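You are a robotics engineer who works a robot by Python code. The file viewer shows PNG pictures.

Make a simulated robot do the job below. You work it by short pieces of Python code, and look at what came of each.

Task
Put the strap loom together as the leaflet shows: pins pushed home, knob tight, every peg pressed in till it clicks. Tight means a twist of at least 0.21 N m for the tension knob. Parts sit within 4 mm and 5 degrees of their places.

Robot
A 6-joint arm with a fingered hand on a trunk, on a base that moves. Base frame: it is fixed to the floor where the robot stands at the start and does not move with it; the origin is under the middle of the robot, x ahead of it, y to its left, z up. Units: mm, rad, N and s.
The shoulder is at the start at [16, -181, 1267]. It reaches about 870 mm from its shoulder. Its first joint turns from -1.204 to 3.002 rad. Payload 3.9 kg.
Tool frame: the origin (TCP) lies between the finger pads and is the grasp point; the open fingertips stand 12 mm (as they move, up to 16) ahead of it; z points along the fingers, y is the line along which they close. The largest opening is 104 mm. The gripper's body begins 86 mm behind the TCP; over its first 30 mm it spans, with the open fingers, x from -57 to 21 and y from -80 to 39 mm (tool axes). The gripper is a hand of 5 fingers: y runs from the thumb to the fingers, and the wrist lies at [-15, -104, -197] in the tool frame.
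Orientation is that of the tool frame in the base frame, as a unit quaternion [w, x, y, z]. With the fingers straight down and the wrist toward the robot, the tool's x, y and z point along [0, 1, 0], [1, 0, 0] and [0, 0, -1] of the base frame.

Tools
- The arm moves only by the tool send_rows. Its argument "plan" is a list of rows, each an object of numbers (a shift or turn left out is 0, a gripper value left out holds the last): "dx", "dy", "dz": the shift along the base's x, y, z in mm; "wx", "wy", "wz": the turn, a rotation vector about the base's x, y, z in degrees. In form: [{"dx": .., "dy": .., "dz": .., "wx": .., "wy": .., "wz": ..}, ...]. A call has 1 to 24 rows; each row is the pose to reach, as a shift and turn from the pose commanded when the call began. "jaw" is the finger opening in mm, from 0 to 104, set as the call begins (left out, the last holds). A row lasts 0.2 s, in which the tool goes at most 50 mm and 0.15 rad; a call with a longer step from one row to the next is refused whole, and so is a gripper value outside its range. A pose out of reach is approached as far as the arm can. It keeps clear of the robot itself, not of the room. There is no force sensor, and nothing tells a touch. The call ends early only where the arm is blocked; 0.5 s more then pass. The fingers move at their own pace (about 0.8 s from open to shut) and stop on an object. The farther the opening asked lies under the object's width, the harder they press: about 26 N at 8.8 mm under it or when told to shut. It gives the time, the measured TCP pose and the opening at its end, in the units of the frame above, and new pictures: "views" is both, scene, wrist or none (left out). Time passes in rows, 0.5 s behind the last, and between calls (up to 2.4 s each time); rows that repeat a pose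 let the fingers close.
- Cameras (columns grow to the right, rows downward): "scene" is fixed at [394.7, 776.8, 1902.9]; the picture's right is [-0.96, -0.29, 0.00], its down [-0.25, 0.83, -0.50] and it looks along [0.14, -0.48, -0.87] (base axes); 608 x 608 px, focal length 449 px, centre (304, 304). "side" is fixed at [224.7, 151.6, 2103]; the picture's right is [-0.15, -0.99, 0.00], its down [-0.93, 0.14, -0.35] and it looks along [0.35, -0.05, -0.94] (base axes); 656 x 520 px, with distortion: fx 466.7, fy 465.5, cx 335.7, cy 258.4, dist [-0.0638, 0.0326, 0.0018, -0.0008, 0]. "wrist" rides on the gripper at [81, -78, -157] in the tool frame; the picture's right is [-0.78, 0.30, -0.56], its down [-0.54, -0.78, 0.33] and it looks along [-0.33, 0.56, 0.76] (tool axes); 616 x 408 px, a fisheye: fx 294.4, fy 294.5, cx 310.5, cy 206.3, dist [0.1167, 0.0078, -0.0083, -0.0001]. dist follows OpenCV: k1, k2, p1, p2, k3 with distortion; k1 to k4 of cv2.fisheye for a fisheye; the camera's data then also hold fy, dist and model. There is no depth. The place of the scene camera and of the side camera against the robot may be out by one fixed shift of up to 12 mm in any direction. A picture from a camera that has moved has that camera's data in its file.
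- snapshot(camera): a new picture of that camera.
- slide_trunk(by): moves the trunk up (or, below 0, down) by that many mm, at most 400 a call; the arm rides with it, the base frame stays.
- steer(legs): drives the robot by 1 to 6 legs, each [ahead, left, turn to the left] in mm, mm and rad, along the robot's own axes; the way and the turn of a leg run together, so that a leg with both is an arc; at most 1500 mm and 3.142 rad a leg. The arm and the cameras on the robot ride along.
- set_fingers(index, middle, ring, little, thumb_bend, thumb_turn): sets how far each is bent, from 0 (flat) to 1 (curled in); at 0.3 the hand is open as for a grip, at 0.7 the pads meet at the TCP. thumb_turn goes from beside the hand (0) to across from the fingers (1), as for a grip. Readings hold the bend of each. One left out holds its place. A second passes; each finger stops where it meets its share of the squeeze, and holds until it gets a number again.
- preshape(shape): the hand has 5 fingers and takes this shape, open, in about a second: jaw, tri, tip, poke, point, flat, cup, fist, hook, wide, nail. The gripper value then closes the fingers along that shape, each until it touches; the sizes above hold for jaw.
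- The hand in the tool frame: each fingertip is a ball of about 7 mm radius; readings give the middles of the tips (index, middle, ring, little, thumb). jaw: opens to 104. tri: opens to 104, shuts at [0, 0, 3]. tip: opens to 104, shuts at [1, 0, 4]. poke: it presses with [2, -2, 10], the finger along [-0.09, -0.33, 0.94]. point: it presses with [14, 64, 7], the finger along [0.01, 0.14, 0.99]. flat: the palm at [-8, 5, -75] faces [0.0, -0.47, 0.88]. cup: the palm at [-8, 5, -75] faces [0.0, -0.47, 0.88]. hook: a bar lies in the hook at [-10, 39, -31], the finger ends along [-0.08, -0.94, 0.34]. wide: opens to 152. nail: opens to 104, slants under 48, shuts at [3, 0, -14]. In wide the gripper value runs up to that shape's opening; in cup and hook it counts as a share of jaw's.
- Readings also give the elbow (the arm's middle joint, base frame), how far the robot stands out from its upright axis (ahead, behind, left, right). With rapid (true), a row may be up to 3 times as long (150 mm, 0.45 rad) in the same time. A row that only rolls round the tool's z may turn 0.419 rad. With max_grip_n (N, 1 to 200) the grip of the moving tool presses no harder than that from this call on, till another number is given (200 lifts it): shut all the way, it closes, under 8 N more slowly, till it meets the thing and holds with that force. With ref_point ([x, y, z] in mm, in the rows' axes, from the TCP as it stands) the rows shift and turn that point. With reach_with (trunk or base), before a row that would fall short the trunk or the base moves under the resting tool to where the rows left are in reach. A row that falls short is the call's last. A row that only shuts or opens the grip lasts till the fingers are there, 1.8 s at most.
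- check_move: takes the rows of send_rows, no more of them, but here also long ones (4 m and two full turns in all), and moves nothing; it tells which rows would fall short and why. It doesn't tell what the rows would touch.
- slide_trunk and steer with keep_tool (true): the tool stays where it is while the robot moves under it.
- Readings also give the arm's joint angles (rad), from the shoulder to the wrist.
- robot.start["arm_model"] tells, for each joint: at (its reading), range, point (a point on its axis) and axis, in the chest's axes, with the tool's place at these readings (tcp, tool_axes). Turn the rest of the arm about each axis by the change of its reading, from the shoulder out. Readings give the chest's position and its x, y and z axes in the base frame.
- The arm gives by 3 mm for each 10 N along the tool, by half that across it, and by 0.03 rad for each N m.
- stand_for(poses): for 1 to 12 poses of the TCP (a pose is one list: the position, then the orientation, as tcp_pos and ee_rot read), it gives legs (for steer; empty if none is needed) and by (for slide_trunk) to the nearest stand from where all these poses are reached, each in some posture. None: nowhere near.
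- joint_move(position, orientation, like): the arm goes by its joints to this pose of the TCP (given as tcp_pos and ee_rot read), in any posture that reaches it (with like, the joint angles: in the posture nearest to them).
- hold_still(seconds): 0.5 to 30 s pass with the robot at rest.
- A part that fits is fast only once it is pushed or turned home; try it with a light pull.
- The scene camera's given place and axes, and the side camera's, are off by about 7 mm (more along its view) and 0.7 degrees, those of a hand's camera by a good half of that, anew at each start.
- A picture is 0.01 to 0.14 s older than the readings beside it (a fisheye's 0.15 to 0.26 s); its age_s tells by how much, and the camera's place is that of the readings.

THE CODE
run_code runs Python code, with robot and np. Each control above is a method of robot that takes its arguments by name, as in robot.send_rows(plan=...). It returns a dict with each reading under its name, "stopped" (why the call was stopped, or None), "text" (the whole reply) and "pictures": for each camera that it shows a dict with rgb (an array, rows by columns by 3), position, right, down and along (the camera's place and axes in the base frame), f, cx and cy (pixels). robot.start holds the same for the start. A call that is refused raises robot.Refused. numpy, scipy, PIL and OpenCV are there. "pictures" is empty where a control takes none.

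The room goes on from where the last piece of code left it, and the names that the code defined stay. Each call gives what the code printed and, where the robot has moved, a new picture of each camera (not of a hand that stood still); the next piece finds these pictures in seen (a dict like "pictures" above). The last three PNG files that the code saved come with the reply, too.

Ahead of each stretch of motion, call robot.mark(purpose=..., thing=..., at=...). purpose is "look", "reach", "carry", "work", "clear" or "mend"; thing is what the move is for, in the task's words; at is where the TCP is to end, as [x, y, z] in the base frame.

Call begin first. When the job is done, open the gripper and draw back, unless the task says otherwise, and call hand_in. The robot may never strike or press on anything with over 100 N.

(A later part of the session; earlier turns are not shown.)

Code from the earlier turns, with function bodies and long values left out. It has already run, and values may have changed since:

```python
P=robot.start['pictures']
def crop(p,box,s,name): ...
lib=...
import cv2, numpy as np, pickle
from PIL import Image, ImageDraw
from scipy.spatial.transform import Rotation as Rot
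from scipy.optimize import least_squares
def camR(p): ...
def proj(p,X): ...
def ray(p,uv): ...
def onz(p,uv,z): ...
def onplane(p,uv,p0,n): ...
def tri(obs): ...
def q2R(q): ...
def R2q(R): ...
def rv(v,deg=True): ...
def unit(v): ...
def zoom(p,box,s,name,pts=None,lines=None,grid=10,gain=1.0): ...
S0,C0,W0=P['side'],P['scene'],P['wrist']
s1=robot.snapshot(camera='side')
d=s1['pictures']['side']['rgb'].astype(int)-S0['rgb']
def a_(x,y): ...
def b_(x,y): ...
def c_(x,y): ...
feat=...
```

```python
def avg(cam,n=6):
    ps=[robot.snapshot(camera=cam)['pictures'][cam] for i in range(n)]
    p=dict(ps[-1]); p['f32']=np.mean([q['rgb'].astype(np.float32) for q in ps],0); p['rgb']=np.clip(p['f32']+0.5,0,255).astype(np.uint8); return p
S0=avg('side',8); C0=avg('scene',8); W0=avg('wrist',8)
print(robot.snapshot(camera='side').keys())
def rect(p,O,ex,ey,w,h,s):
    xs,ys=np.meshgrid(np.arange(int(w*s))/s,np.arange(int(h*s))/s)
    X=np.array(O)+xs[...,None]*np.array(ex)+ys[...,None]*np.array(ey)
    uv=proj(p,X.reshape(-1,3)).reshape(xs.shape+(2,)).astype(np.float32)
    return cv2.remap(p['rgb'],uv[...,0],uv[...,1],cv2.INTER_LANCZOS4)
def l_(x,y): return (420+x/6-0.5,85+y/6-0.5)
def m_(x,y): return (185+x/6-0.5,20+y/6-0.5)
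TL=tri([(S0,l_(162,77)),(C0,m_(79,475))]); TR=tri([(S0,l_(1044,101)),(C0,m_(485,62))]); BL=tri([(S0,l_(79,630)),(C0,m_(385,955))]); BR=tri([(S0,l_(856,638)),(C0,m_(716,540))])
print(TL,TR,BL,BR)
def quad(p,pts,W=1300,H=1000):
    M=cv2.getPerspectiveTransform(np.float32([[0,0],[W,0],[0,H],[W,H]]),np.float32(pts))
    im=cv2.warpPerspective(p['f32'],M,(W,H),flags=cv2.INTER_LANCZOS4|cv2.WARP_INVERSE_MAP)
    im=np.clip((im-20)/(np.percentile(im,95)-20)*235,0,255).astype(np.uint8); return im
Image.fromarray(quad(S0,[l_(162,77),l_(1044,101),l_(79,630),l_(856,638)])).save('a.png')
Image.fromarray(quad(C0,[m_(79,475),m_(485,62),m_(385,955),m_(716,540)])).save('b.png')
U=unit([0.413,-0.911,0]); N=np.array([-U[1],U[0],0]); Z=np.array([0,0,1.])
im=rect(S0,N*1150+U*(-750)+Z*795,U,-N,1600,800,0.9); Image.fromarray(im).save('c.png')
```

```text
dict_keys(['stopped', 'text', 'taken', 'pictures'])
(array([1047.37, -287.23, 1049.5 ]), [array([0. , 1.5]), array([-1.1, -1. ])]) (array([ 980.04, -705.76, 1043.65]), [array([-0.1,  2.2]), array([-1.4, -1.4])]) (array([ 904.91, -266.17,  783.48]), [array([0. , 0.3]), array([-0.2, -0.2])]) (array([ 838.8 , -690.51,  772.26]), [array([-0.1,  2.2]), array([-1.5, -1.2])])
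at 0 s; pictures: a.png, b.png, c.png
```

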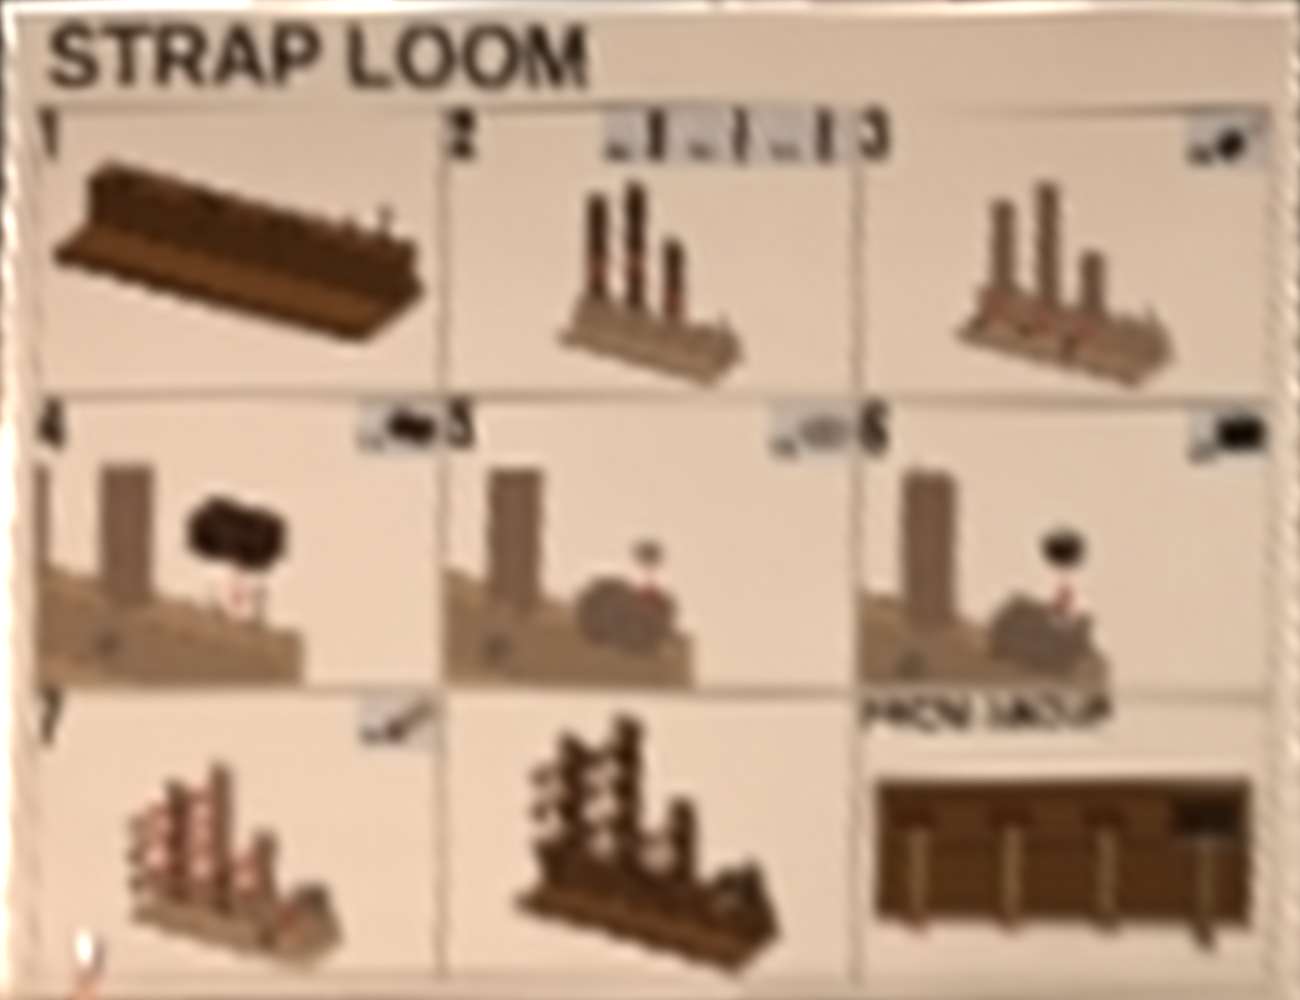

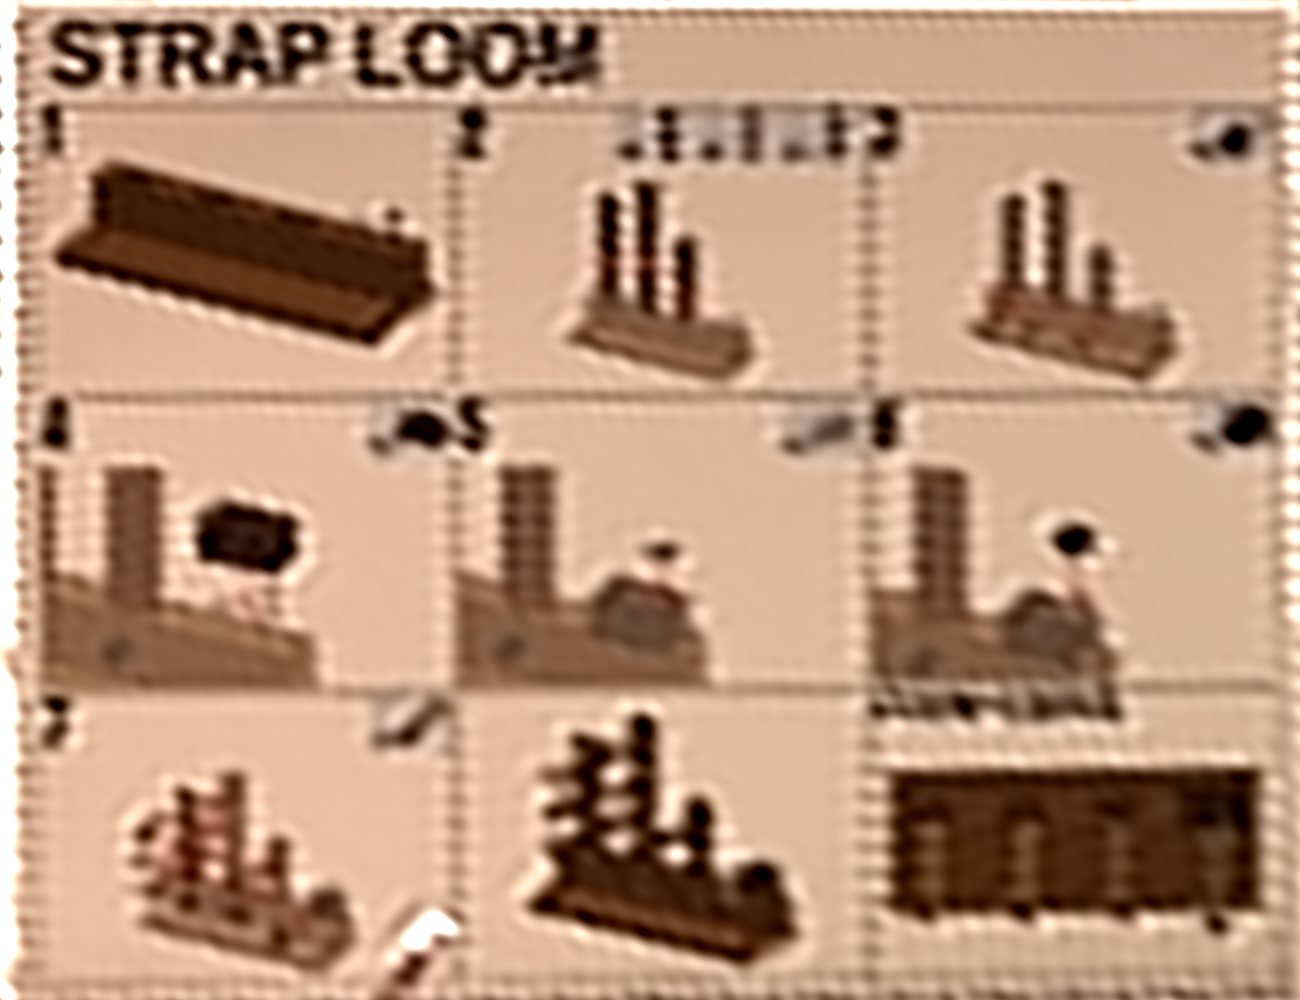

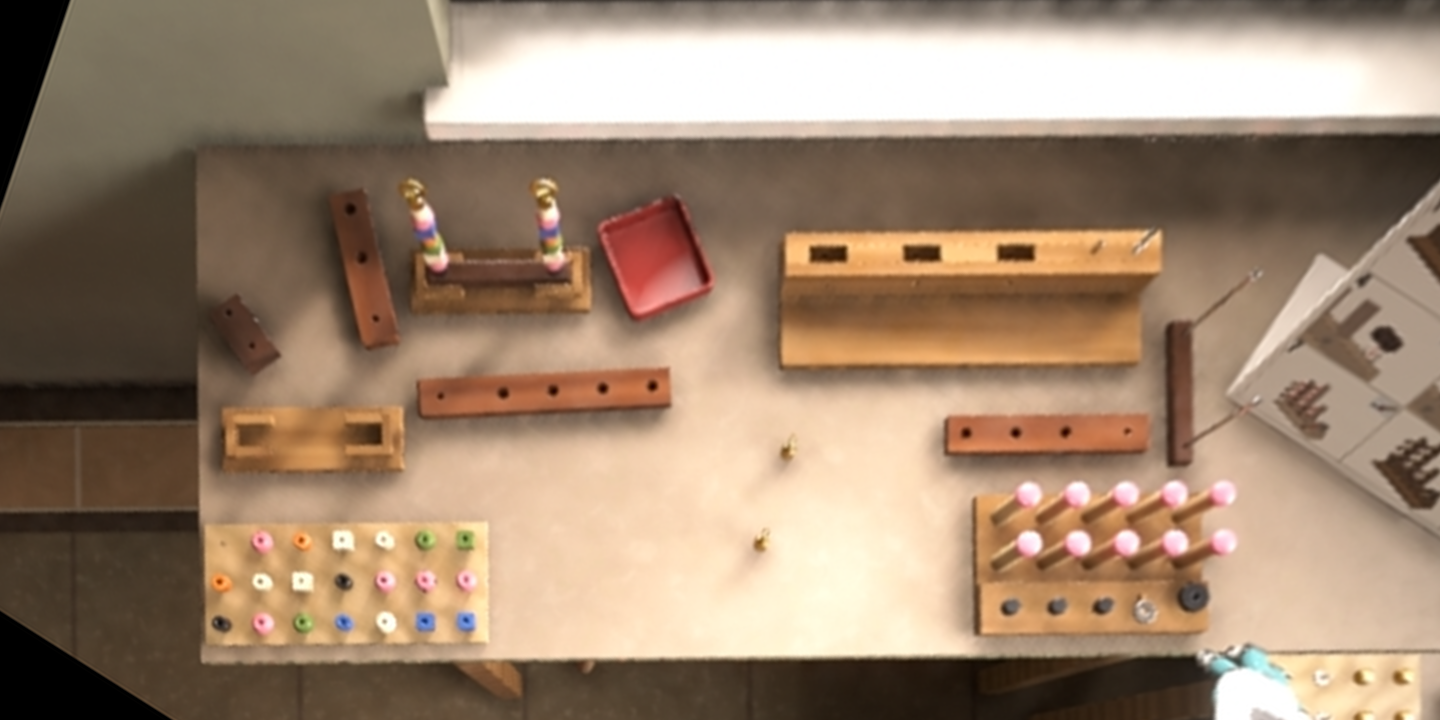

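```python
pickle.dump(robot.start['arm_model'],open('am.pkl','wb'))
kin = r'''
AM=pickle.load(open('am.pkl','rb'))
JI=[0,1,3,4,5,6]
Q0=np.array(AM['at'])[JI]; QR=np.array(AM['range'])[JI]; JP=np.array(AM['point'])[JI]; JA=np.array([unit(AM['axis'][i]) for i in JI])
_u,_s,_vt=np.linalg.svd(np.array(AM['tool_axes']).T); TR0=_u@_vt; TP0=np.array(AM['tcp'])
def rod(a,t):
    K=np.array([[0,-a[2],a[1]],[a[2],0,-a[0]],[-a[1],a[0],0]]); return np.eye(3)+np.sin(t)*K+(1-np.cos(t))*K@K
def fk(q,full=False):
    R=np.eye(3); t=np.zeros(3); P=[];A=[];F=[]
    for i in range(6):
        P.append(R@JP[i]+t); A.append(R@JA[i])
        Ri=rod(JA[i],q[i]-Q0[i]); t=R@(JP[i]-Ri@JP[i])+t; R=R@Ri; F.append((R,t))
    if full: return R@TP0+t,R@TR0,np.array(P),np.array(A),F
    return R@TP0+t,R@TR0
def logR(R):
    v=np.array([R[2,1]-R[1,2],R[0,2]-R[2,0],R[1,0]-R[0,1]])/2; s=np.linalg.norm(v); c=(np.trace(R)-1)/2
    if s<1e-6: return v if c>0 else Rot.from_matrix(R).as_rotvec()
    return v/s*np.arctan2(s,c)
def jac(q):
    p,R,P,A,F=fk(q,True); return p,R,np.vstack([np.cross(A,p-P).T,A.T*200])
def ik(p,R,q,it=40,clip=True):
    q=np.array(q,float)
    for i in range(it):
        pp,RR,J=jac(q); e=np.r_[p-pp,logR(R@RR.T)*200]
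        ne=np.linalg.norm(e)
        if ne<0.05: return q,ne
        dq=J.T@np.linalg.solve(J@J.T+(1+min(ne,100)*2)*np.eye(6),e); m=np.abs(dq).max()
        if m>0.5: dq*=0.5/m
        q=q+dq
        if clip: q=np.clip(q,QR[:,0],QR[:,1])
    return q,ne
def marg(q): return np.minimum(q-QR[:,0],QR[:,1]-q).min()
def iks(p,R,q123=(0.5,0.4,1.3)):
    out=[]
    for q5 in(-2.2,-0.8,0.8,2.2):
        for q6 in(-1.0,1.0):
            q=np.r_[q123,q5,q6,0.]
            q,e=ik(p,R,q,40,clip=False)
            q=(q+np.pi)%(2*np.pi)-np.pi
            if e<0.1 and marg(q)>0 and not any(np.abs(q-o).max()<0.05 for o in out): out.append(q)
    return out
# bench frame: u right along the loom, n away from the robot, z up
U=unit([0.413,-0.911,0]); N=np.array([-U[1],U[0],0]); Z=np.array([0,0,1.])
BW=np.array([U,N,Z]).T
def toB(X): return np.array(X,float)@BW
def toW(X): return np.array(X,float)@BW.T
eu,en,ez=np.eye(3)
'''
open('kin.py','w').write(kin); exec(kin)
st=robot.start
CR=np.array(st['chest axes']).T; CP=np.array(st['chest position'])
p,R=fk(np.array(st['joint angles'])[JI]); print(CR@p+CP, st['tcp_pos'])
def d_(x,y): return (60+x/4.5-0.5,220+y/4.5-0.5)
def e_(x,y): return (150+x/4.2-0.5,280+y/4.2-0.5)
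F={}
for k,(a,b,c) in feat.items(): F[k]={'S':a_(*a),'C':b_(*b),'W':c_(*c)}
for k,(a,b) in {'holeM2':((665,528),(578,611)),'holeM3':((745,478),(568,525)),'holeM4':((842,417),(554,424)),'mort1':((160,442),(211,961)),'mort2':((315,351),(204,777)),'beam_nl':((108,517),(268,1046)),'beam_fl':((68,460),(163,1049)),'beam_fr':((671,102),(141,367)),'rack_nl':((841,890),(1046,620)),'rack_fl':((671,672),(731,671))}.items(): F[k]={'S':a_(*a),'C':b_(*b)}
for k,(a,b,c) in {'pin1':((864,812),(993,543),(593,722)),'pin2':((941,760),(975,465),(737,750)),'pin3':((1016,710),(958,388),(871,776)),'washer':((1089,678),(948,347),(975,824)),'stud2top':((664,110),(169,342),(1026,72)),'stud1top':((594,172),(185,440),(932,66)),'wire1':((861,80),(294,116),(1229,122)),'wire2':((1005,254),(559,92),(1248,312))}.items(): F[k]={'S':a_(*a),'C':b_(*b),'W':c_(*c)}
for k,(a,b) in {'L1':((888,320),(474,274)),'L2':((816,368),(486,353)),'L3':((742,416),(498,436)),'L4':((668,465),(511,521)),'L5':((573,528),(527,635)),'Sh1':((295,345),(169,864)),'Sh2':((347,402),(266,827)),'Sh3':((411,476),(387,783)),'B1':((173,606),(401,1096)),'B2':((234,633),(468,1031)),'bd1':((729,721),(789,553)),'bd2':((803,851),(939,533)),'bd3':((358,1048),(964,1046)),'bd4':((392,1118),(1047,1033)),'ring1':((574,152),(238,328)),'ring2':((375,268),(243,560))}.items(): F[k]={'S':d_(*a),'C':e_(*b)}
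cams0={'S':S0,'C':C0,'W':W0}
def adj(p,x):
    q=dict(p); R=camR(p)@rv(x[3:],False).T; q['position']=p['position']+x[:3]; q['right'],q['down'],q['along']=R; return q
keys=list(F); X0=np.array([tri([(cams0[c],uv) for c,uv in F[k].items()])[0] for k in keys])
def res(x):
    cs={c:adj(cams0[c],x[6*i:6*i+6]) for i,c in enumerate('SCW')}; X=x[18:].reshape(-1,3); r=[]
    for j,k in enumerate(keys):
        for c,uv in F[k].items(): r+=list((proj(cs[c],X[j])[0]-uv)/0.3)
    r+=list(x[0:3]/7)+list(x[3:6]/0.008)+list(x[6:9]/7)+list(x[9:12]/0.008)+list(x[12:15]/2.5)+list(x[15:18]/0.005)
    g=lambda k:X[keys.index(k)]
    for grp in(['L1','L5','Sh1','Sh3','holeM1','holeM4'],['peg_nl','peg_fl','peg_nr','peg_fr'],['mort1','mort2','mort3','beam_nl','beam_nr']):
        zz=np.array([g(k)[2] for k in grp]); r+=list((zz-zz.mean())/0.5)
    return np.array(r)
o=least_squares(res,np.r_[np.zeros(18),X0.ravel()],loss='soft_l1'); x=o.x
print(x[:18].reshape(3,6)*[1,1,1,57,57,57], np.sqrt(np.mean(o.fun**2)))
camadj={'S':x[:6],'C':x[6:12]}
for j,k in enumerate(keys): print(k,toB(x[18:].reshape(-1,3)[j]).round(1))
```

```text
[ 488.26 -276.8  1065.91] [489.2, -278.2, 1064.4]
[[ 2.24 -7.67  0.47 -0.03 -0.1  -0.02]
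 [-2.04  0.86  1.29 -0.36 -0.06  0.46]
 [-0.02  0.56 -0.22 -0.19  0.04 -0.23]] 0.5965893230815902
holeM1 [332.5 670.4 797.4]
peg_nl [370.8 527.5 890.5]
peg_fl [370.1 577.1 890.6]
peg_nr [571.1 528.7 890.5]
peg_fr [570.4 578.6 890.5]
knob [574.3 483.8 823.6]
mort3 [372.3 848.3 846. ]
plate_nl [129.6 747.7 792.2]
plate_nr [526.8 750.8 793.3]
beam_nr [527.7 829.2 846.3]
holeM2 [388.6 671.4 795.8]
holeM3 [443.4 671.6 796.8]
holeM4 [511.5 672.8 797.3]
mort1 [171.9 846.3 846.2]
mort2 [271.6 847.2 846.2]
beam_nl [125.6 823.3 846.2]
beam_fl [126.3 866.1 850.9]
beam_fr [528.2 872.4 846.2]
rack_nl [343.6 447.9 808.5]
rack_fl [343.4 600.7 793.6]
pin1 [370.6 471.7 837.1]
pin2 [420.9 472.  836.5]
pin3 [471.1 472.3 836.3]
washer [522.2 469.5 815.4]
stud2top [500.6 851.2 887.4]
stud1top [455.5 847.8 869.1]
wire1 [572.3 778.5 954.2]
wire2 [573.3 653.7 952.6]
L1 [-15.4 723.2 797.4]
L2 [-70.6 720.3 796.4]
L3 [-126.2  717.9  796.2]
L4 [-181.2  714.9  797.1]
L5 [-250.6  711.6  797.3]
Sh1 [-350.5  918.9  797.4]
Sh2 [-337.8  865.6  796.4]
Sh3 [-323.1  797.6  797.4]
B1 [-480.8  797.6  812.8]
B2 [-455.1  761.2  812.9]
bd1 [-223.2  552.3  801.4]
bd2 [-222.3  461.3  800.9]
bd3 [-494.6  504.5  802.1]
bd4 [-494.1  459.7  801.5]
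ring1 [-121.4  842.1  987. ]
ring2 [-247.4  841.   988.4]
at 0 s; pictures: none, as the robot has not moved
```

```python
lib2=r'''
def adj(p,x):
    q=dict(p); R=camR(p)@rv(x[3:],False).T; q['position']=p['position']+x[:3]; q['right'],q['down'],q['along']=R; return q
def rectB(p,O,ex,ey,xr,yr,s,name=None,step=10,gain=1.0,pts=None):
    """view of the plane O+x*ex+y*ey (bench frame); x to the right, y up, ticks in mm"""
    xs,ys=np.meshgrid(xr[0]+np.arange(int((xr[1]-xr[0])*s))/s,yr[1]-np.arange(int((yr[1]-yr[0])*s))/s)
    X=toW((np.array(O,float)+xs[...,None]*np.array(ex)+ys[...,None]*np.array(ey)).reshape(-1,3))
    uv=proj(p,X).reshape(xs.shape+(2,)).astype(np.float32)
    im=cv2.remap(p['rgb'],uv[...,0],uv[...,1],cv2.INTER_CUBIC)
    if gain!=1.0: im=(255*(im/255.)**(1/gain)).astype(np.uint8)
    im=Image.fromarray(im); d=ImageDraw.Draw(im)
    for x in range(int(np.ceil(xr[0]/step))*step,int(xr[1]),step):
        a=(x-xr[0])*s; d.line([(a,0),(a,8)],fill=(0,255,255)); d.text((a+2,8),str(x),fill=(0,255,255))
    for y in range(int(np.ceil(yr[0]/step))*step,int(yr[1]),step):
        b=(yr[1]-y)*s; d.line([(0,b),(8,b)],fill=(0,255,255)); d.text((10,b-5),str(y),fill=(0,255,255))
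    if pts is not None:
        for q in pts:
            a,b=(q[0]-xr[0])*s,(yr[1]-q[1])*s; d.line([(a-4,b),(a+4,b)],fill=(0,255,0)); d.line([(a,b-4),(a,b+4)],fill=(0,255,0))
    if name: im.save(name)
    return im
def stack(ims,name,hor=False):
    if hor:
        o=Image.new('RGB',(sum(i.width for i in ims),max(i.height for i in ims))); x=0
        for i in ims: o.paste(i,(x,0)); x+=i.width
    else:
        o=Image.new('RGB',(max(i.width for i in ims),sum(i.height for i in ims))); y=0
        for i in ims: o.paste(i,(0,y)); y+=i.height
    o.save(name)
'''
open('lib2.py','w').write(lib2); exec(lib2)
Sa,Ca,Wa=adj(S0,x[:6]),adj(C0,x[6:12]),adj(W0,x[12:18])
stack([rectB(p,[0,0,797],eu,en,(290,590),(625,705),4,step=20) for p in (Sa,Ca,Wa)],'a.png')
stack([rectB(p,[0,0,846],eu,en,(110,550),(810,885),3,step=20) for p in (Sa,Ca,Wa)]+[rectB(p,[0,828,0],eu,ez,(110,550),(780,900),3,step=20,gain=1.3) for p in (Wa,)],'b.png')
stack([rectB(p,[0,0,797],eu,en,(-530,20),(670,960),2,step=20,gain=1.3) for p in (Sa,Ca)],'c.png')
```

```text
at 0 s; pictures: a.png, b.png, c.png
```

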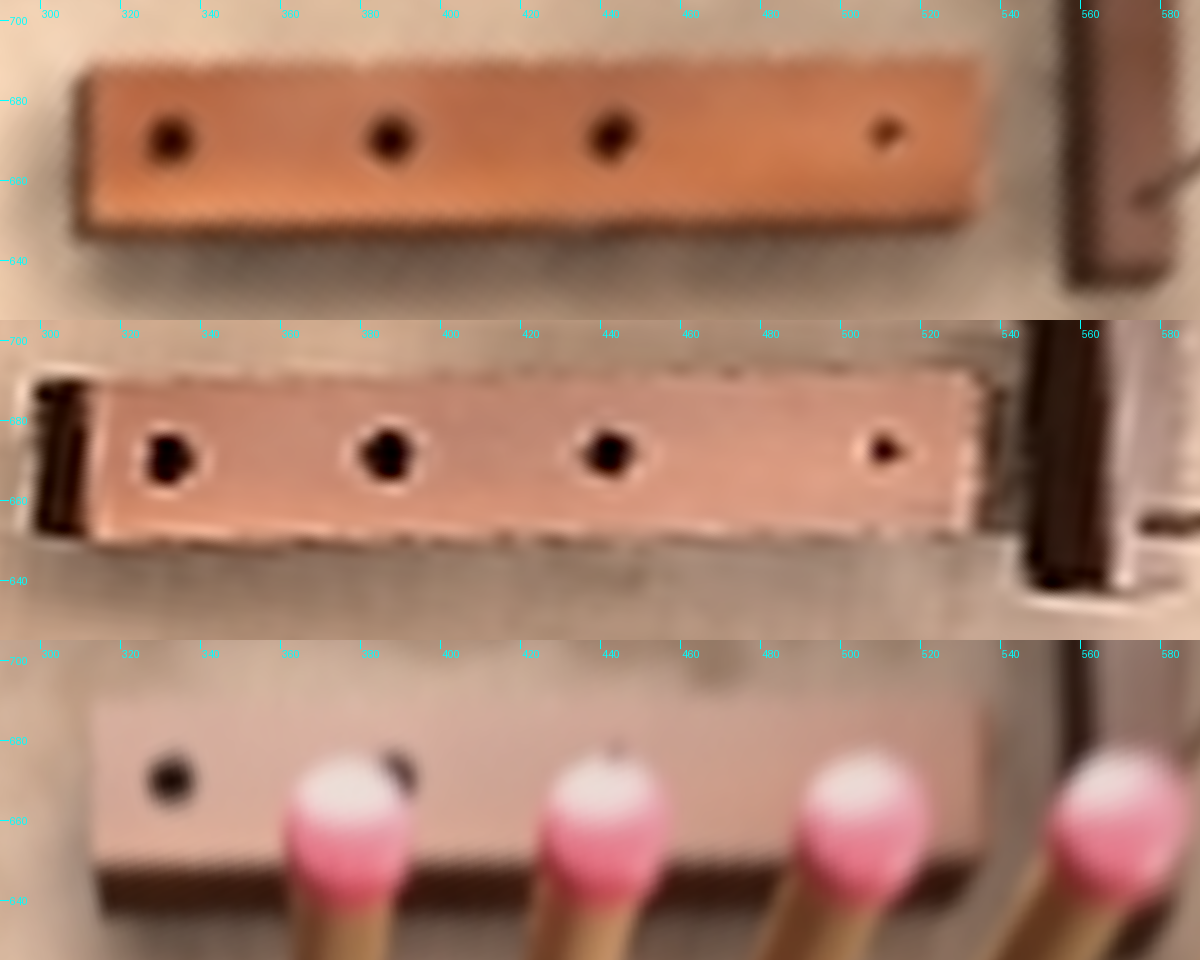

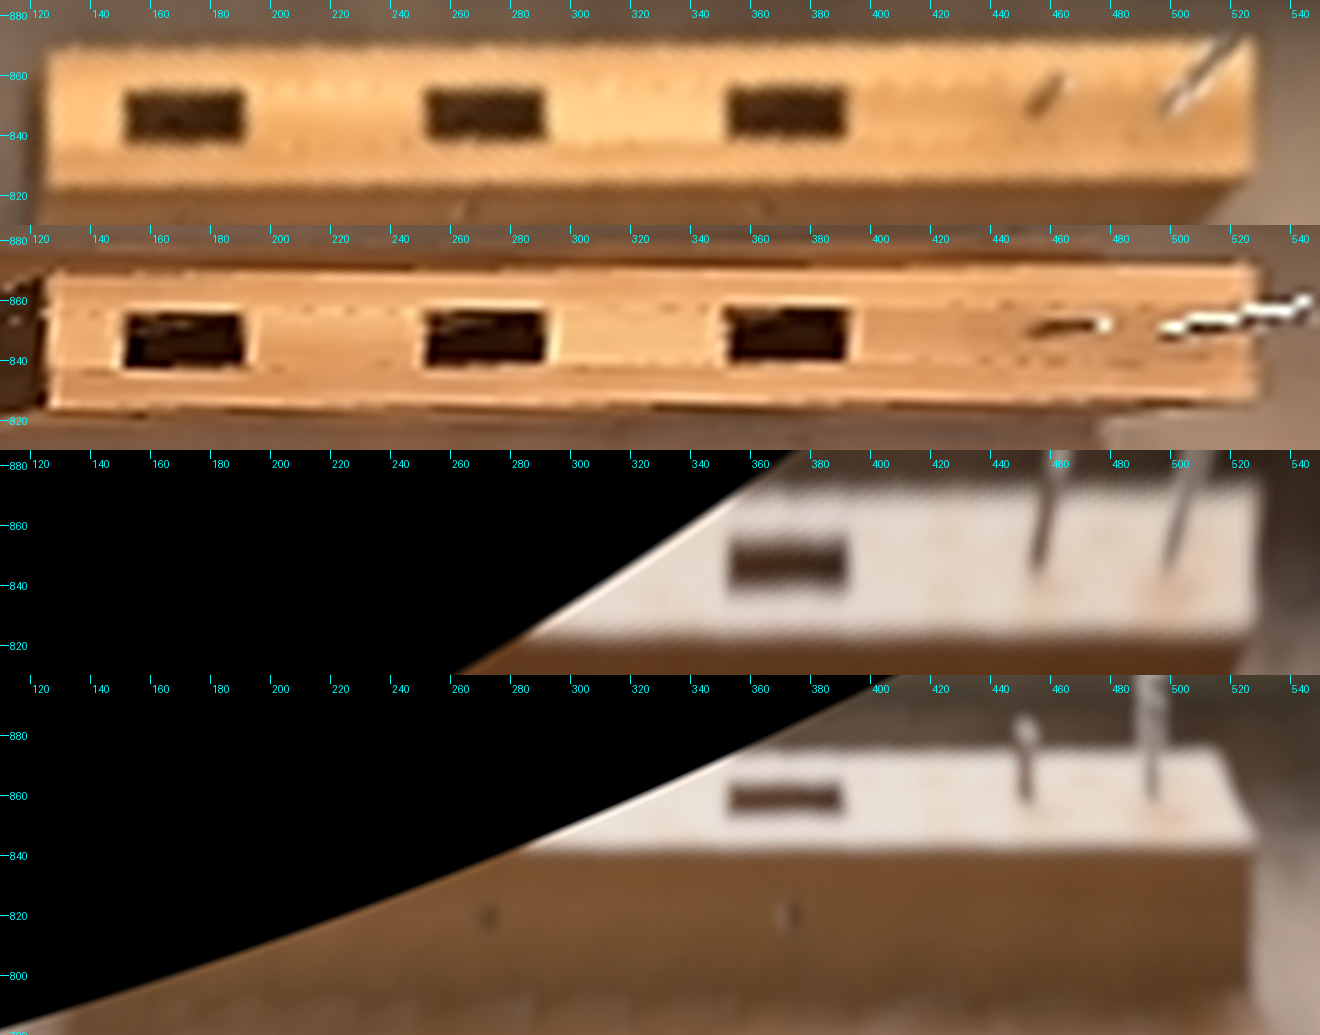

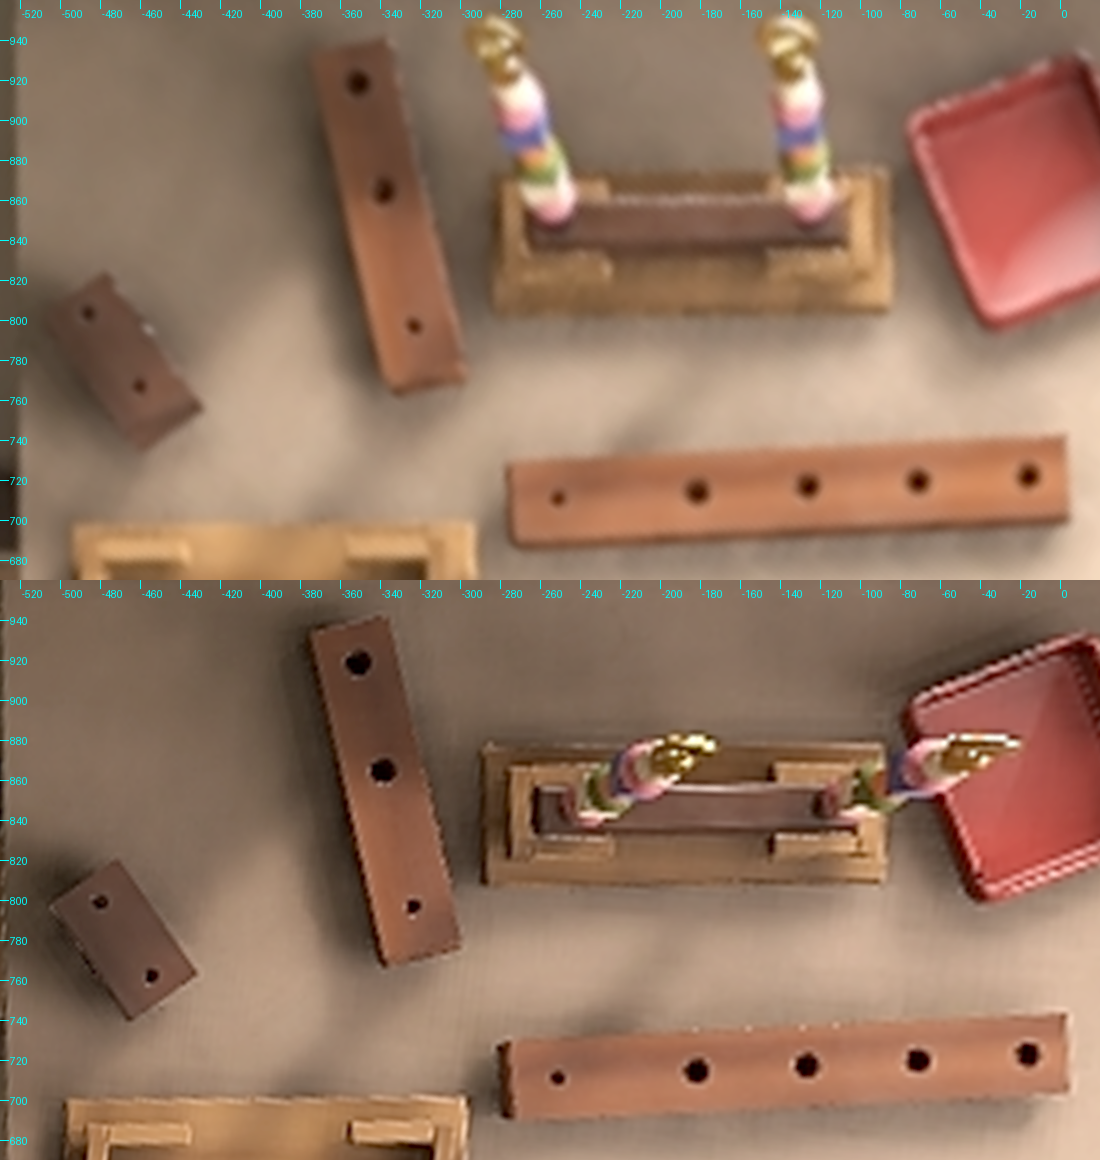

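```python
T=toB(st['tcp_pos']); RT=BW.T@q2R(st['ee_rot'])
tips=np.array(st['fingertips'])
a=rectB(Ca,T,RT[:,1],-RT[:,2],(-260,110),(-30,300),3,step=20,pts=[(t[1],-t[2]) for t in tips]+[(-104,197)])
a.save('a.png')
zoom(Sa,(470,240,600,440),6,'b.png',pts=proj(Sa,toW(T+np.vstack([tips,[[-15,-104,-197],[81,-78,-157]]])@RT.T)))
zoom(Wa,(240,130,616,408),3.2,'c.png',pts=proj(Wa,toW(T+tips@RT.T)),grid=20)
```

```text
at 0 s; pictures: a.png, b.png, c.png
```

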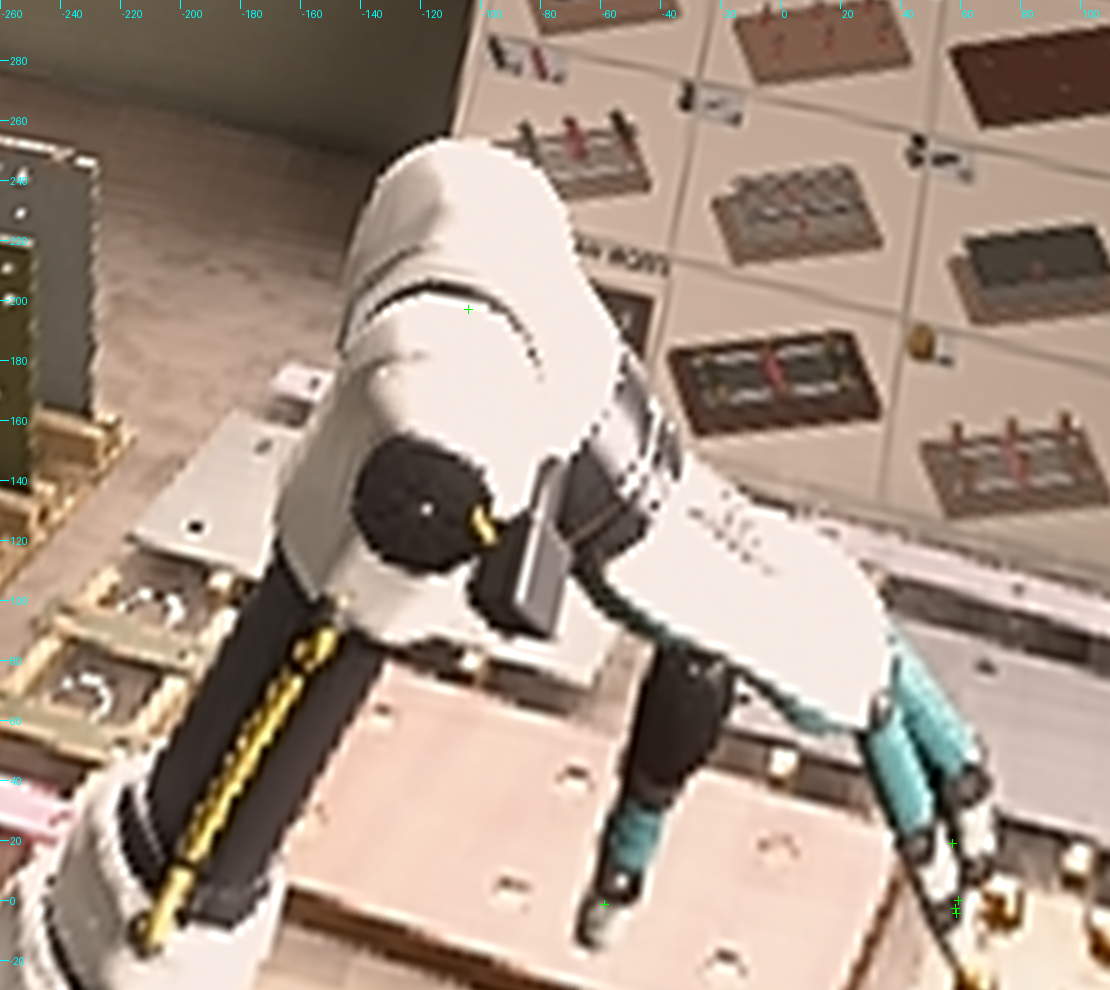

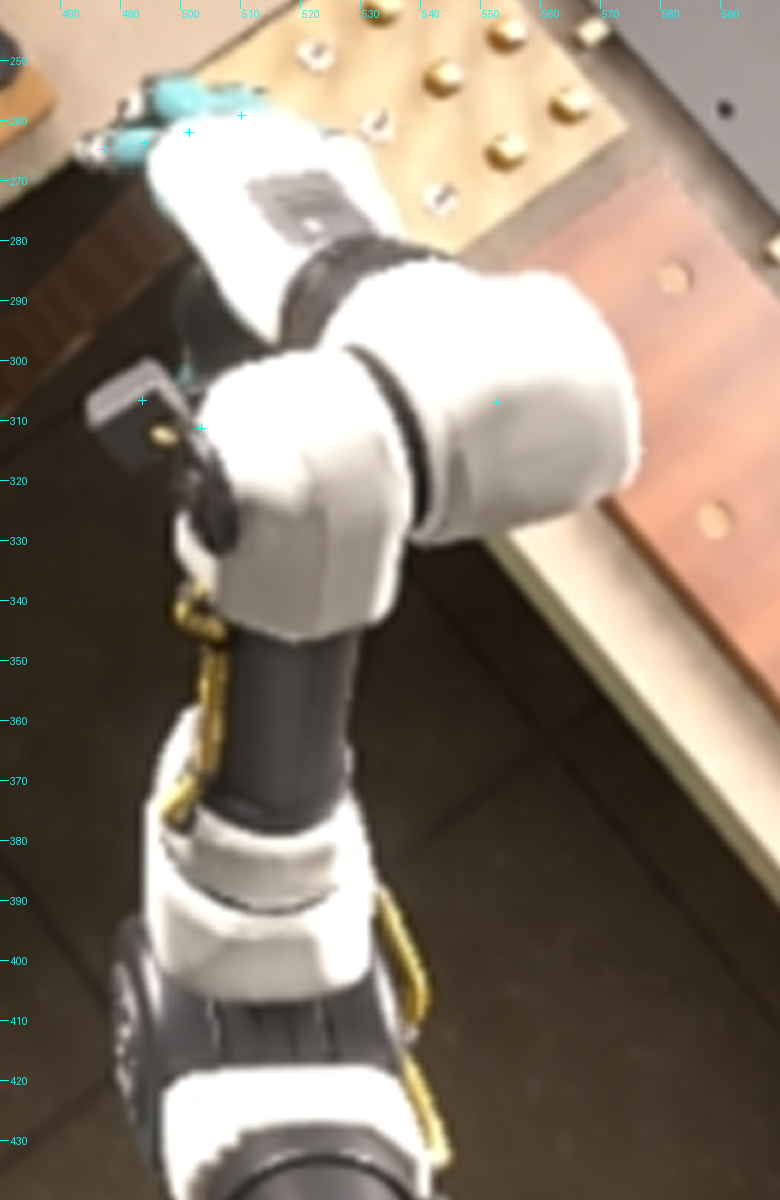

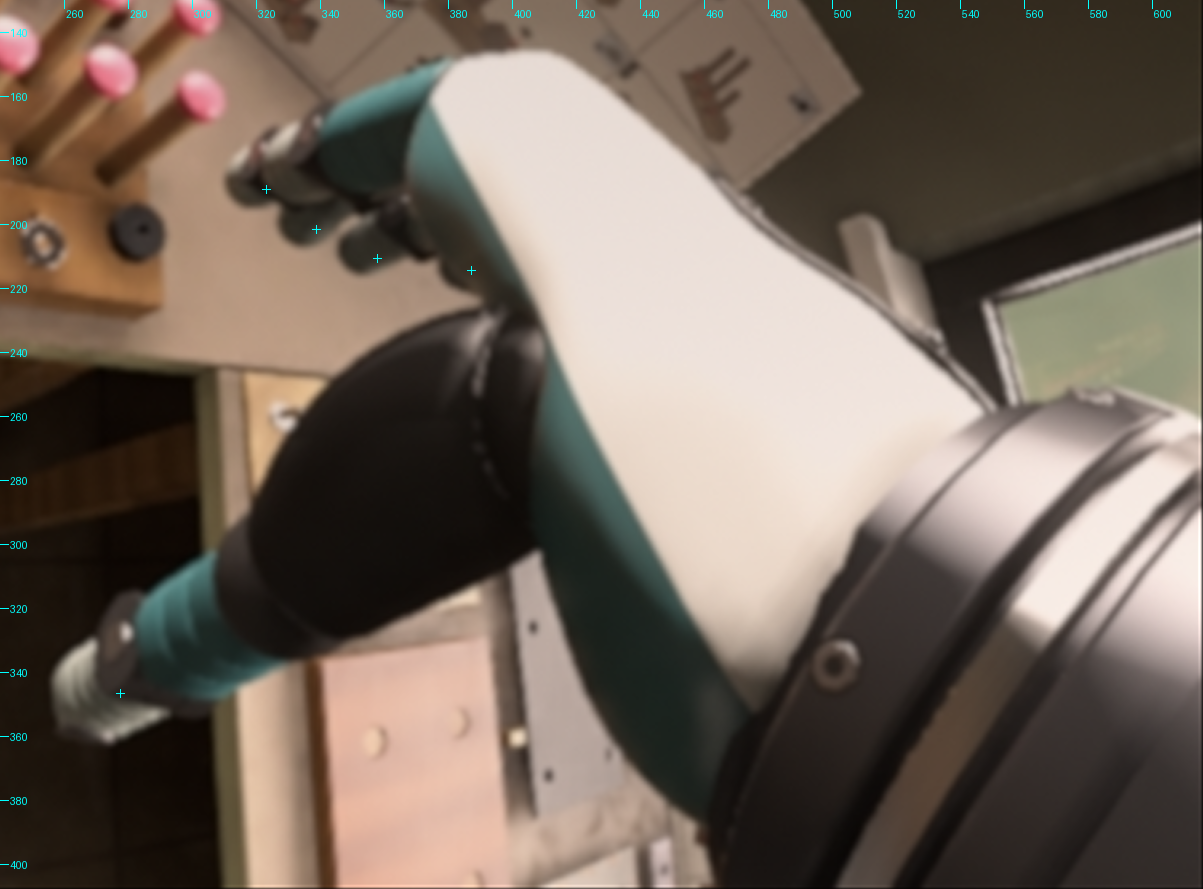

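```python
col = r'''
def seg(a,b,r,n=None):
    a,b=np.array(a,float),np.array(b,float); r0,r1=(r,r) if np.isscalar(r) else r
    n=n or max(2,int(np.linalg.norm(b-a)/(0.6*min(r0,r1)))+1)
    return [np.r_[a+(b-a)*t,r0+(r1-r0)*t] for t in np.linspace(0,1,n)]
_w=JP[4]; _f=_w-JA[4]*62.6
ARM=[(1,np.array(seg(JP[1],JP[2],48))),(2,np.array(seg(JP[2]-JA[2]*15,JP[2]+JA[2]*15,58,2)+seg(JP[2],JP[3],48))),(3,np.array(seg(JP[3],_f,36)+seg(_f-JA[4]*8,_w,44))),(4,np.array(seg(_w,_w+JA[4]*8,45,2)))]
def handS(w=40,others='same',tips=True):
    S=seg([-15,-104,-197],[-15,-57,-137],34)+seg([-15,-50,-128],[-15,-35,-113],26,2)
    for x in(-2,-17,-35): S+=seg([x,-28,-106],[x,22,-74],20,4)
    S+=[np.r_[88,-85,-168,24],np.r_[60,-80,-160,18],np.r_[35,-75,-152,18]]
    h=w/2+7
    S+=seg([0,-30,-82],[0,-25-h*0.33,-42],14)+seg([0,-25-h*0.33,-42],[0,-h-6+h*0.08,-12],(10,8))
    T=[np.r_[0,-h,3,7]]
    for i,(x,z) in enumerate(((6,4),(-11,4),(-28,0),(-43,-15))):
        hh=h
        mode=others if isinstance(others,str) else others[i]
        if mode=='open': hh=59
        if mode=='curl':
            S+=seg([x,30,-62],[x,22,-25],9)+seg([x,22,-25],[x,-3,-38],8); continue
        pip=[x,24+hh*0.5,z-28]
        S+=seg([x,30,-62],pip,9)+seg(pip,[x,hh+2,z-5],(9,7)); T.append(np.r_[x,hh,z,7])
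    return np.array(S+(T if tips else []),float)
def box(c,h,yaw=0): return (np.array(c,float),np.array(h,float),np.radians(yaw))
def bx(u0,u1,n0,n1,z0,z1): return box([(u0+u1)/2,(n0+n1)/2,(z0+z1)/2],[(u1-u0)/2,(n1-n0)/2,(z1-z0)/2])
def cyl(u,n,r,z0,z1): return ('z',np.array([u,n,(z0+z1)/2.]),r,(z1-z0)/2.)
def cyn(u,z,r,n0,n1): return ('n',np.array([u,(n0+n1)/2.,z]),r,(n1-n0)/2.)
ENV={'table':bx(-520,1300,425,1000,740,779),'bench2':bx(600,1300,-900,425,740,815),'sill':bx(-260,1000,965,1100,780,950),'wall':bx(-900,1300,1000,1100,0,2500),
'plate':bx(127,528,748,885,779,792),'beam':bx(126,528,824,871,779,846),'stud1':cyl(455,848,3,846,870),'stud2':cyl(500,849,3,846,890),
'rack':bx(343,600,448,500,779,809),'rackb':bx(343,600,500,603,779,794),'wbase':bx(560,586,636,796,779,797),'wire1':cyl(572,778,4,779,960),'wire2':cyl(573,654,4,779,960),
'leaf1':box([790,590,850],[215,45,75],-33),'leaf2':box([835,660,985],[215,45,70],-33),
'bead1':cyl(-121,843,18,779,1005),'bead2':cyl(-247,842,18,779,1005),'bstand':bx(-290,-85,806,880,779,815),'tray':bx(-75,50,795,935,779,805),
'cradle':bx(-498,-295,630,702,779,805),'beads':bx(-520,-198,438,575,779,812),'ring1':cyl(130,655,16,779,830),'ring2':cyl(100,553,16,779,830),
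'postM':box([423.5,671.6,788],[111.5,20,9],0.7),'postL':box([-134.5,717.3,788],[139,20,9],2.8),'postS':box([-336.5,856.5,788],[84,20,9],102.7),'block':box([-467.5,780.5,796],[35,20,17],125),
'pin1':cyl(370.6,472,8,809,840),'pin2':cyl(420.9,472,8,809,840),'pin3':cyl(471,472,8,809,840),'washer':cyl(522,472,13,809,817),'knob':cyl(572,475,15,809,828)}
for i in range(5):
    for j in range(2):
        ENV['peg%d%d'%(j,i)]=cyl(370.5+50*i,527.7+50*j+0.3*i,9,793,885); ENV['pgh%d%d'%(j,i)]=cyl(370.5+50*i,527.7+50*j+0.3*i,13,882,897)
def sdist(S,o):
    if isinstance(o[0],str):
        d=S[:,:3]-o[1]; ax=2 if o[0]=='z' else 1
        a=np.abs(d[:,ax])-o[3]; b=np.sqrt((d**2).sum(1)-d[:,ax]**2)-o[2]
        return np.hypot(np.maximum(a,0),np.maximum(b,0))+np.minimum(np.maximum(a,b),0)-S[:,3]
    c,h,y=o; d=S[:,:3]-c
    if y: d=d@rod(ez,y)
    d=np.abs(d)-h
    return np.linalg.norm(np.maximum(d,0),axis=1)+np.minimum(d.max(1),0)-S[:,3]
def clear(S,skip=()):
    best=(1e9,None,None)
    for k,o in ENV.items():
        if k in skip: continue
        d=sdist(S,o); i=d.argmin()
        if d[i]<best[0]: best=(round(float(d[i]),1),k,int(i))
    return best
def xf(S,p,R): return np.c_[S[:,:3]@R.T+p,S[:,3]]
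class Stand:
    """chest pose in the bench frame"""
    def __init__(s,p,R): s.p=np.array(p,float); s.R=np.array(R,float)
    def loc(s,p,R): return s.R.T@(np.array(p,float)-s.p),s.R.T@R
    def fk(s,q):
        p,R=fk(q); return s.R@p+s.p,s.R@R
    def ik(s,p,R,q,**k): return ik(*s.loc(p,R),q,**k)
    def iks(s,p,R): return iks(*s.loc(p,R))
    def arm(s,q):
        F=fk(q,True)[4]
        return xf(np.vstack([xf(S,F[i][1],F[i][0]) for i,S in ARM]),s.p,s.R)
def mkstand(u,n,hd,dz=0):
    """hd: degrees to the left of facing the bench squarely"""
    Rr=rod(ez,np.radians(90+hd)); return Stand(np.array([u,n,0])+Rr@np.array([-24.9,-5.4,1265.4+dz]),Rr@rod(en,-0.0225))
def manip(q):
    J=jac(q)[2]; return np.linalg.svd(J,compute_uv=False)[-1]*np.sign(np.linalg.det(J))
def frame(y=None,z=None,x=None):
    if x is None: z=unit(z); y=unit(np.array(y,float)-z*np.dot(y,z)); x=np.cross(y,z)
    elif y is None: z=unit(z); x=unit(np.array(x,float)-z*np.dot(x,z)); y=np.cross(z,x)
    return np.array([x,y,z]).T
def grasp(aW,dW,th):
    """tool axes so that world direction aW is (sin th,0,cos th) in the tool, and dW (normal to aW) lies on the +z side"""
    aW,dW=unit(aW),unit(dW); t=np.radians(th); s=np.sign(th) or 1
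    z=aW*np.cos(t)+dW*abs(np.sin(t)); x=aW*np.sin(t)-s*dW*np.cos(t)
    return np.array([x,np.cross(z,x),z]).T
'''
open('col.py','w').write(col); exec(col)
print(manip(Q0))
def az(a): return np.array([np.cos(np.radians(a)),np.sin(np.radians(a)),0])
posts={'M':(np.array([535,673.0,789]),az(0.7),223,[171.9,846.3]),'L':(np.array([-273.4,710.5,789]),az(182.8),278,[271.8,847.2]),'S':(np.array([-318.2,774.7,789]),az(282.7),168,[372.2,848.2])}
def show(stn,p,R,w=40,skip=(),oth='same'):
    out=[]
    for q in stn.iks(p,R):
        out.append('   q=%s m=%.2f sv=%.0f arm=%s'%(q.round(2),marg(q),manip(q),clear(stn.arm(q),skip)[:2]))
    return 'hand=%s\n'%(clear(xf(handS(w,oth,False),p,R),skip),)+'\n'.join(out)
for nm,stn,ths,g in(('M',mkstand(100,130,0,-100),(-75,),185),('L',mkstand(-50,130,0,-100),(80,-80),150),('S',mkstand(-330,130,15,-100),(90,-90),100)):
    b,a,L,m=posts[nm]
    for th in ths:
        R=grasp(a,-ez,th); print(nm,th,'pick',show(stn,b-a*g,R,55,('post'+nm,)))
        R=grasp(-ez,en,th); print(nm,th,'ins',show(mkstand(50,130,0,-100),np.r_[m,800+g],R,40))
```

```text
-55.00779499877984
M -75 pick hand=(2.4, 'table', 46)
   q=[ 0.33 -0.09  1.67 -0.29 -1.36 -0.13] m=0.31 sv=-100 arm=(50.2, 'pgh10')
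M -75 ins hand=(96.0, 'beam', 83)
   q=[ 0.65 -0.38  1.02 -1.48 -0.93  2.62] m=0.02 sv=-67 arm=(80.9, 'ring2')
   q=[ 0.61 -0.32  1.46  1.99  1.   -1.  ] m=0.08 sv=70 arm=(105.7, 'ring2')
L 80 pick hand=(2.1, 'table', 60)

L 80 ins hand=(52.8, 'pgh10', 18)
   q=[ 0.63  0.31  1.   -1.6   0.85  0.37] m=0.71 sv=64 arm=(-7.6, 'pgh00')
   q=[ 0.6   0.26  1.44  1.16 -0.92 -2.25] m=0.66 sv=-66 arm=(38.7, 'pgh00')
L -80 pick hand=(-28.5, 'bead1', 0)

L -80 ins hand=(58.2, 'beam', 83)
   q=[ 0.57 -0.17  1.06 -1.41 -0.77  2.76] m=0.23 sv=-56 arm=(28.3, 'ring1')
   q=[ 0.54 -0.07  1.47  2.16  0.88 -0.88] m=0.33 sv=67 arm=(88.9, 'table')
S 90 pick hand=(-25.1, 'bead2', 19)

S 90 ins hand=(-9.0, 'postM', 18)
   q=[ 0.72  0.38  0.51 -1.11  1.01 -0.31] m=0.48 sv=44 arm=(-39.6, 'pgh01')
   q=[ 0.65  0.47  1.01  1.81 -0.9  -2.94] m=0.06 sv=-45 arm=(16.8, 'pgh12')
S -90 pick hand=(-4.7, 'bstand', 67)

S -90 ins hand=(3.6, 'beam', 82)
   q=[ 0.55  0.09  0.83 -1.74 -0.61 -2.84] m=0.16 sv=-44 arm=(-7.3, 'postM')
   q=[ 0.51  0.12  1.28  2.    0.65 -0.4 ] m=0.52 sv=47 arm=(40.5, 'pgh00')
at 0 s; pictures: none, as the robot has not moved
```

```python
import itertools,time
def ikneg(stn,p,R,seed=None):
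    seeds=([seed] if seed is not None else [])+[np.array([0.5,0.3,1.3,a,-1.0,b]) for a,b in((0,0),(-1.4,2.4),(1.4,-2.3))]
    for s in seeds:
        q,e=stn.ik(p,R,s,it=30)
        if e<0.1 and manip(q)<0: return q
    return None
def score(stn,q,skip=()):
    if q is None: return -1
    return min(marg(q)/0.35,-manip(q)/55,clear(stn.arm(q),skip)[0]/35)
PS={}
b,a,L,m=posts['M']; PS['Mp']=(b-a*175,grasp(a,-ez,-75),()); PS['Mi']=(np.r_[m,800+175],grasp(-ez,en,-75),()); PS['Mh']=(np.r_[m,860+175],grasp(-ez,en,-75),())
b,a,L,m=posts['L']; PS['Li']=(np.r_[m,800+150],grasp(-ez,en,80),('postM',))
b,a,L,m=posts['S']; PS['Si+']=(np.r_[m,800+120],grasp(-ez,en,80),('postM',)); PS['Si-']=(np.r_[m,800+120],grasp(-ez,en,-80),('postM',))
PS['pg0']=(np.array([370,528,885]),frame(y=eu,z=-ez),()); PS['pg9']=(np.array([570,578,885]),frame(y=eu,z=-ez),())
PS['pi0']=(np.array([172,750,1003]),frame(y=eu,z=en),('postM',));PS['pi1']=(np.array([272,750,1058]),frame(y=eu,z=en),('postM',));PS['pi2']=(np.array([172,750,893]),frame(y=eu,z=en),('postM',))
PS['pin0']=(np.array([172,815,822]),frame(y=eu,z=en-ez),('postM',)); PS['knob']=(np.array([500,849,895]),frame(y=en,z=-ez),('postM',))
t0=time.time(); out=[]; seeds={}
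for ur,hd,dz in itertools.product((-50,50,130,200),(-30,-15,0,15,30),(-250,-150,-75,0)):
    stn=mkstand(ur,125,hd,dz); sc={}
    for k,(p,R,sk) in PS.items():
        q=ikneg(stn,p,R,seeds.get(k)); 
        if q is not None: seeds[k]=q
        sc[k]=score(stn,q,sk)
    out.append((sum(min(v,1) for v in sc.values()),(ur,hd,dz),sc))
out.sort(key=lambda t:-t[0]); print(time.time()-t0); print(list(PS))
for o in out[:14]: print(round(o[0],2),o[1],np.array(list(o[2].values())))
```

```text
28.531904697418213
['Mp', 'Mi', 'Mh', 'Li', 'Si+', 'Si-', 'pg0', 'pg9', 'pi0', 'pi1', 'pi2', 'pin0', 'knob']
4.2 (-50, 0, -150) [ 1.35  0.53  0.48  1.15  0.55  0.8  -1.    0.52  0.34  1.1  -0.53  0.52 -1.  ]
4.09 (50, 15, -75) [ 1.36  0.82  0.77  0.79  0.82  0.25 -1.   -1.    0.47  1.22 -1.    0.79  0.39]
3.81 (50, 15, -150) [ 0.92  0.75  0.72  0.64  0.79  0.31 -1.   -1.    0.46  0.84 -0.53  0.35  0.56]
3.04 (130, 30, -75) [ 0.73  0.95  1.17  0.51  0.05 -0.14 -1.   -1.    0.42  1.01 -1.    0.8   0.71]
2.94 (130, 15, -75) [ 1.37  0.44  0.36  0.92  0.73  0.29 -1.   -1.    0.13  0.64 -1.    0.43  1.07]
2.59 (200, 30, -75) [ 0.69  0.67  0.81  0.57  0.27 -0.39 -1.   -1.    0.2   1.01 -1.    0.81  0.96]
2.47 (-50, 15, -150) [ 0.44  0.58  1.17  0.78  0.85  0.8  -1.   -1.    0.29  1.28 -0.59  0.31 -1.  ]
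1.52 (-50, 15, -75) [ 1.16  1.31  1.4   0.8   0.28 -1.   -1.   -1.    0.61  0.83 -1.    1.01 -1.  ]
1.23 (-50, 0, -75) [ 1.34  0.62  0.54  0.99 -1.   -1.   -1.    0.94  0.52  1.02 -1.    0.6  -1.  ]
0.27 (200, 15, -75) [ 1.08  0.17  0.09  0.66  0.78  0.2  -1.   -1.   -1.    0.17 -1.    0.19  1.38]
0.01 (50, 0, -75) [ 1.34  0.14  0.04  1.13  0.9   0.03 -1.    0.35 -1.    0.38 -1.    0.17 -1.  ]
-0.02 (50, 30, -75) [-1.    1.1   1.57  0.39  0.39 -1.   -1.   -1.    0.5   0.56 -1.    0.61  0.54]
-0.07 (130, 15, 0) [ 1.37 -1.    0.46  0.81  0.71 -1.   -1.    0.25 -1.    0.31 -1.    0.54  0.86]
-0.13 (50, 15, 0) [ 1.37  0.32  0.83  0.7   0.23 -1.   -1.    0.55 -1.    0.39 -1.    0.85 -1.  ]
at 0 s; pictures: none, as the robot has not moved
```

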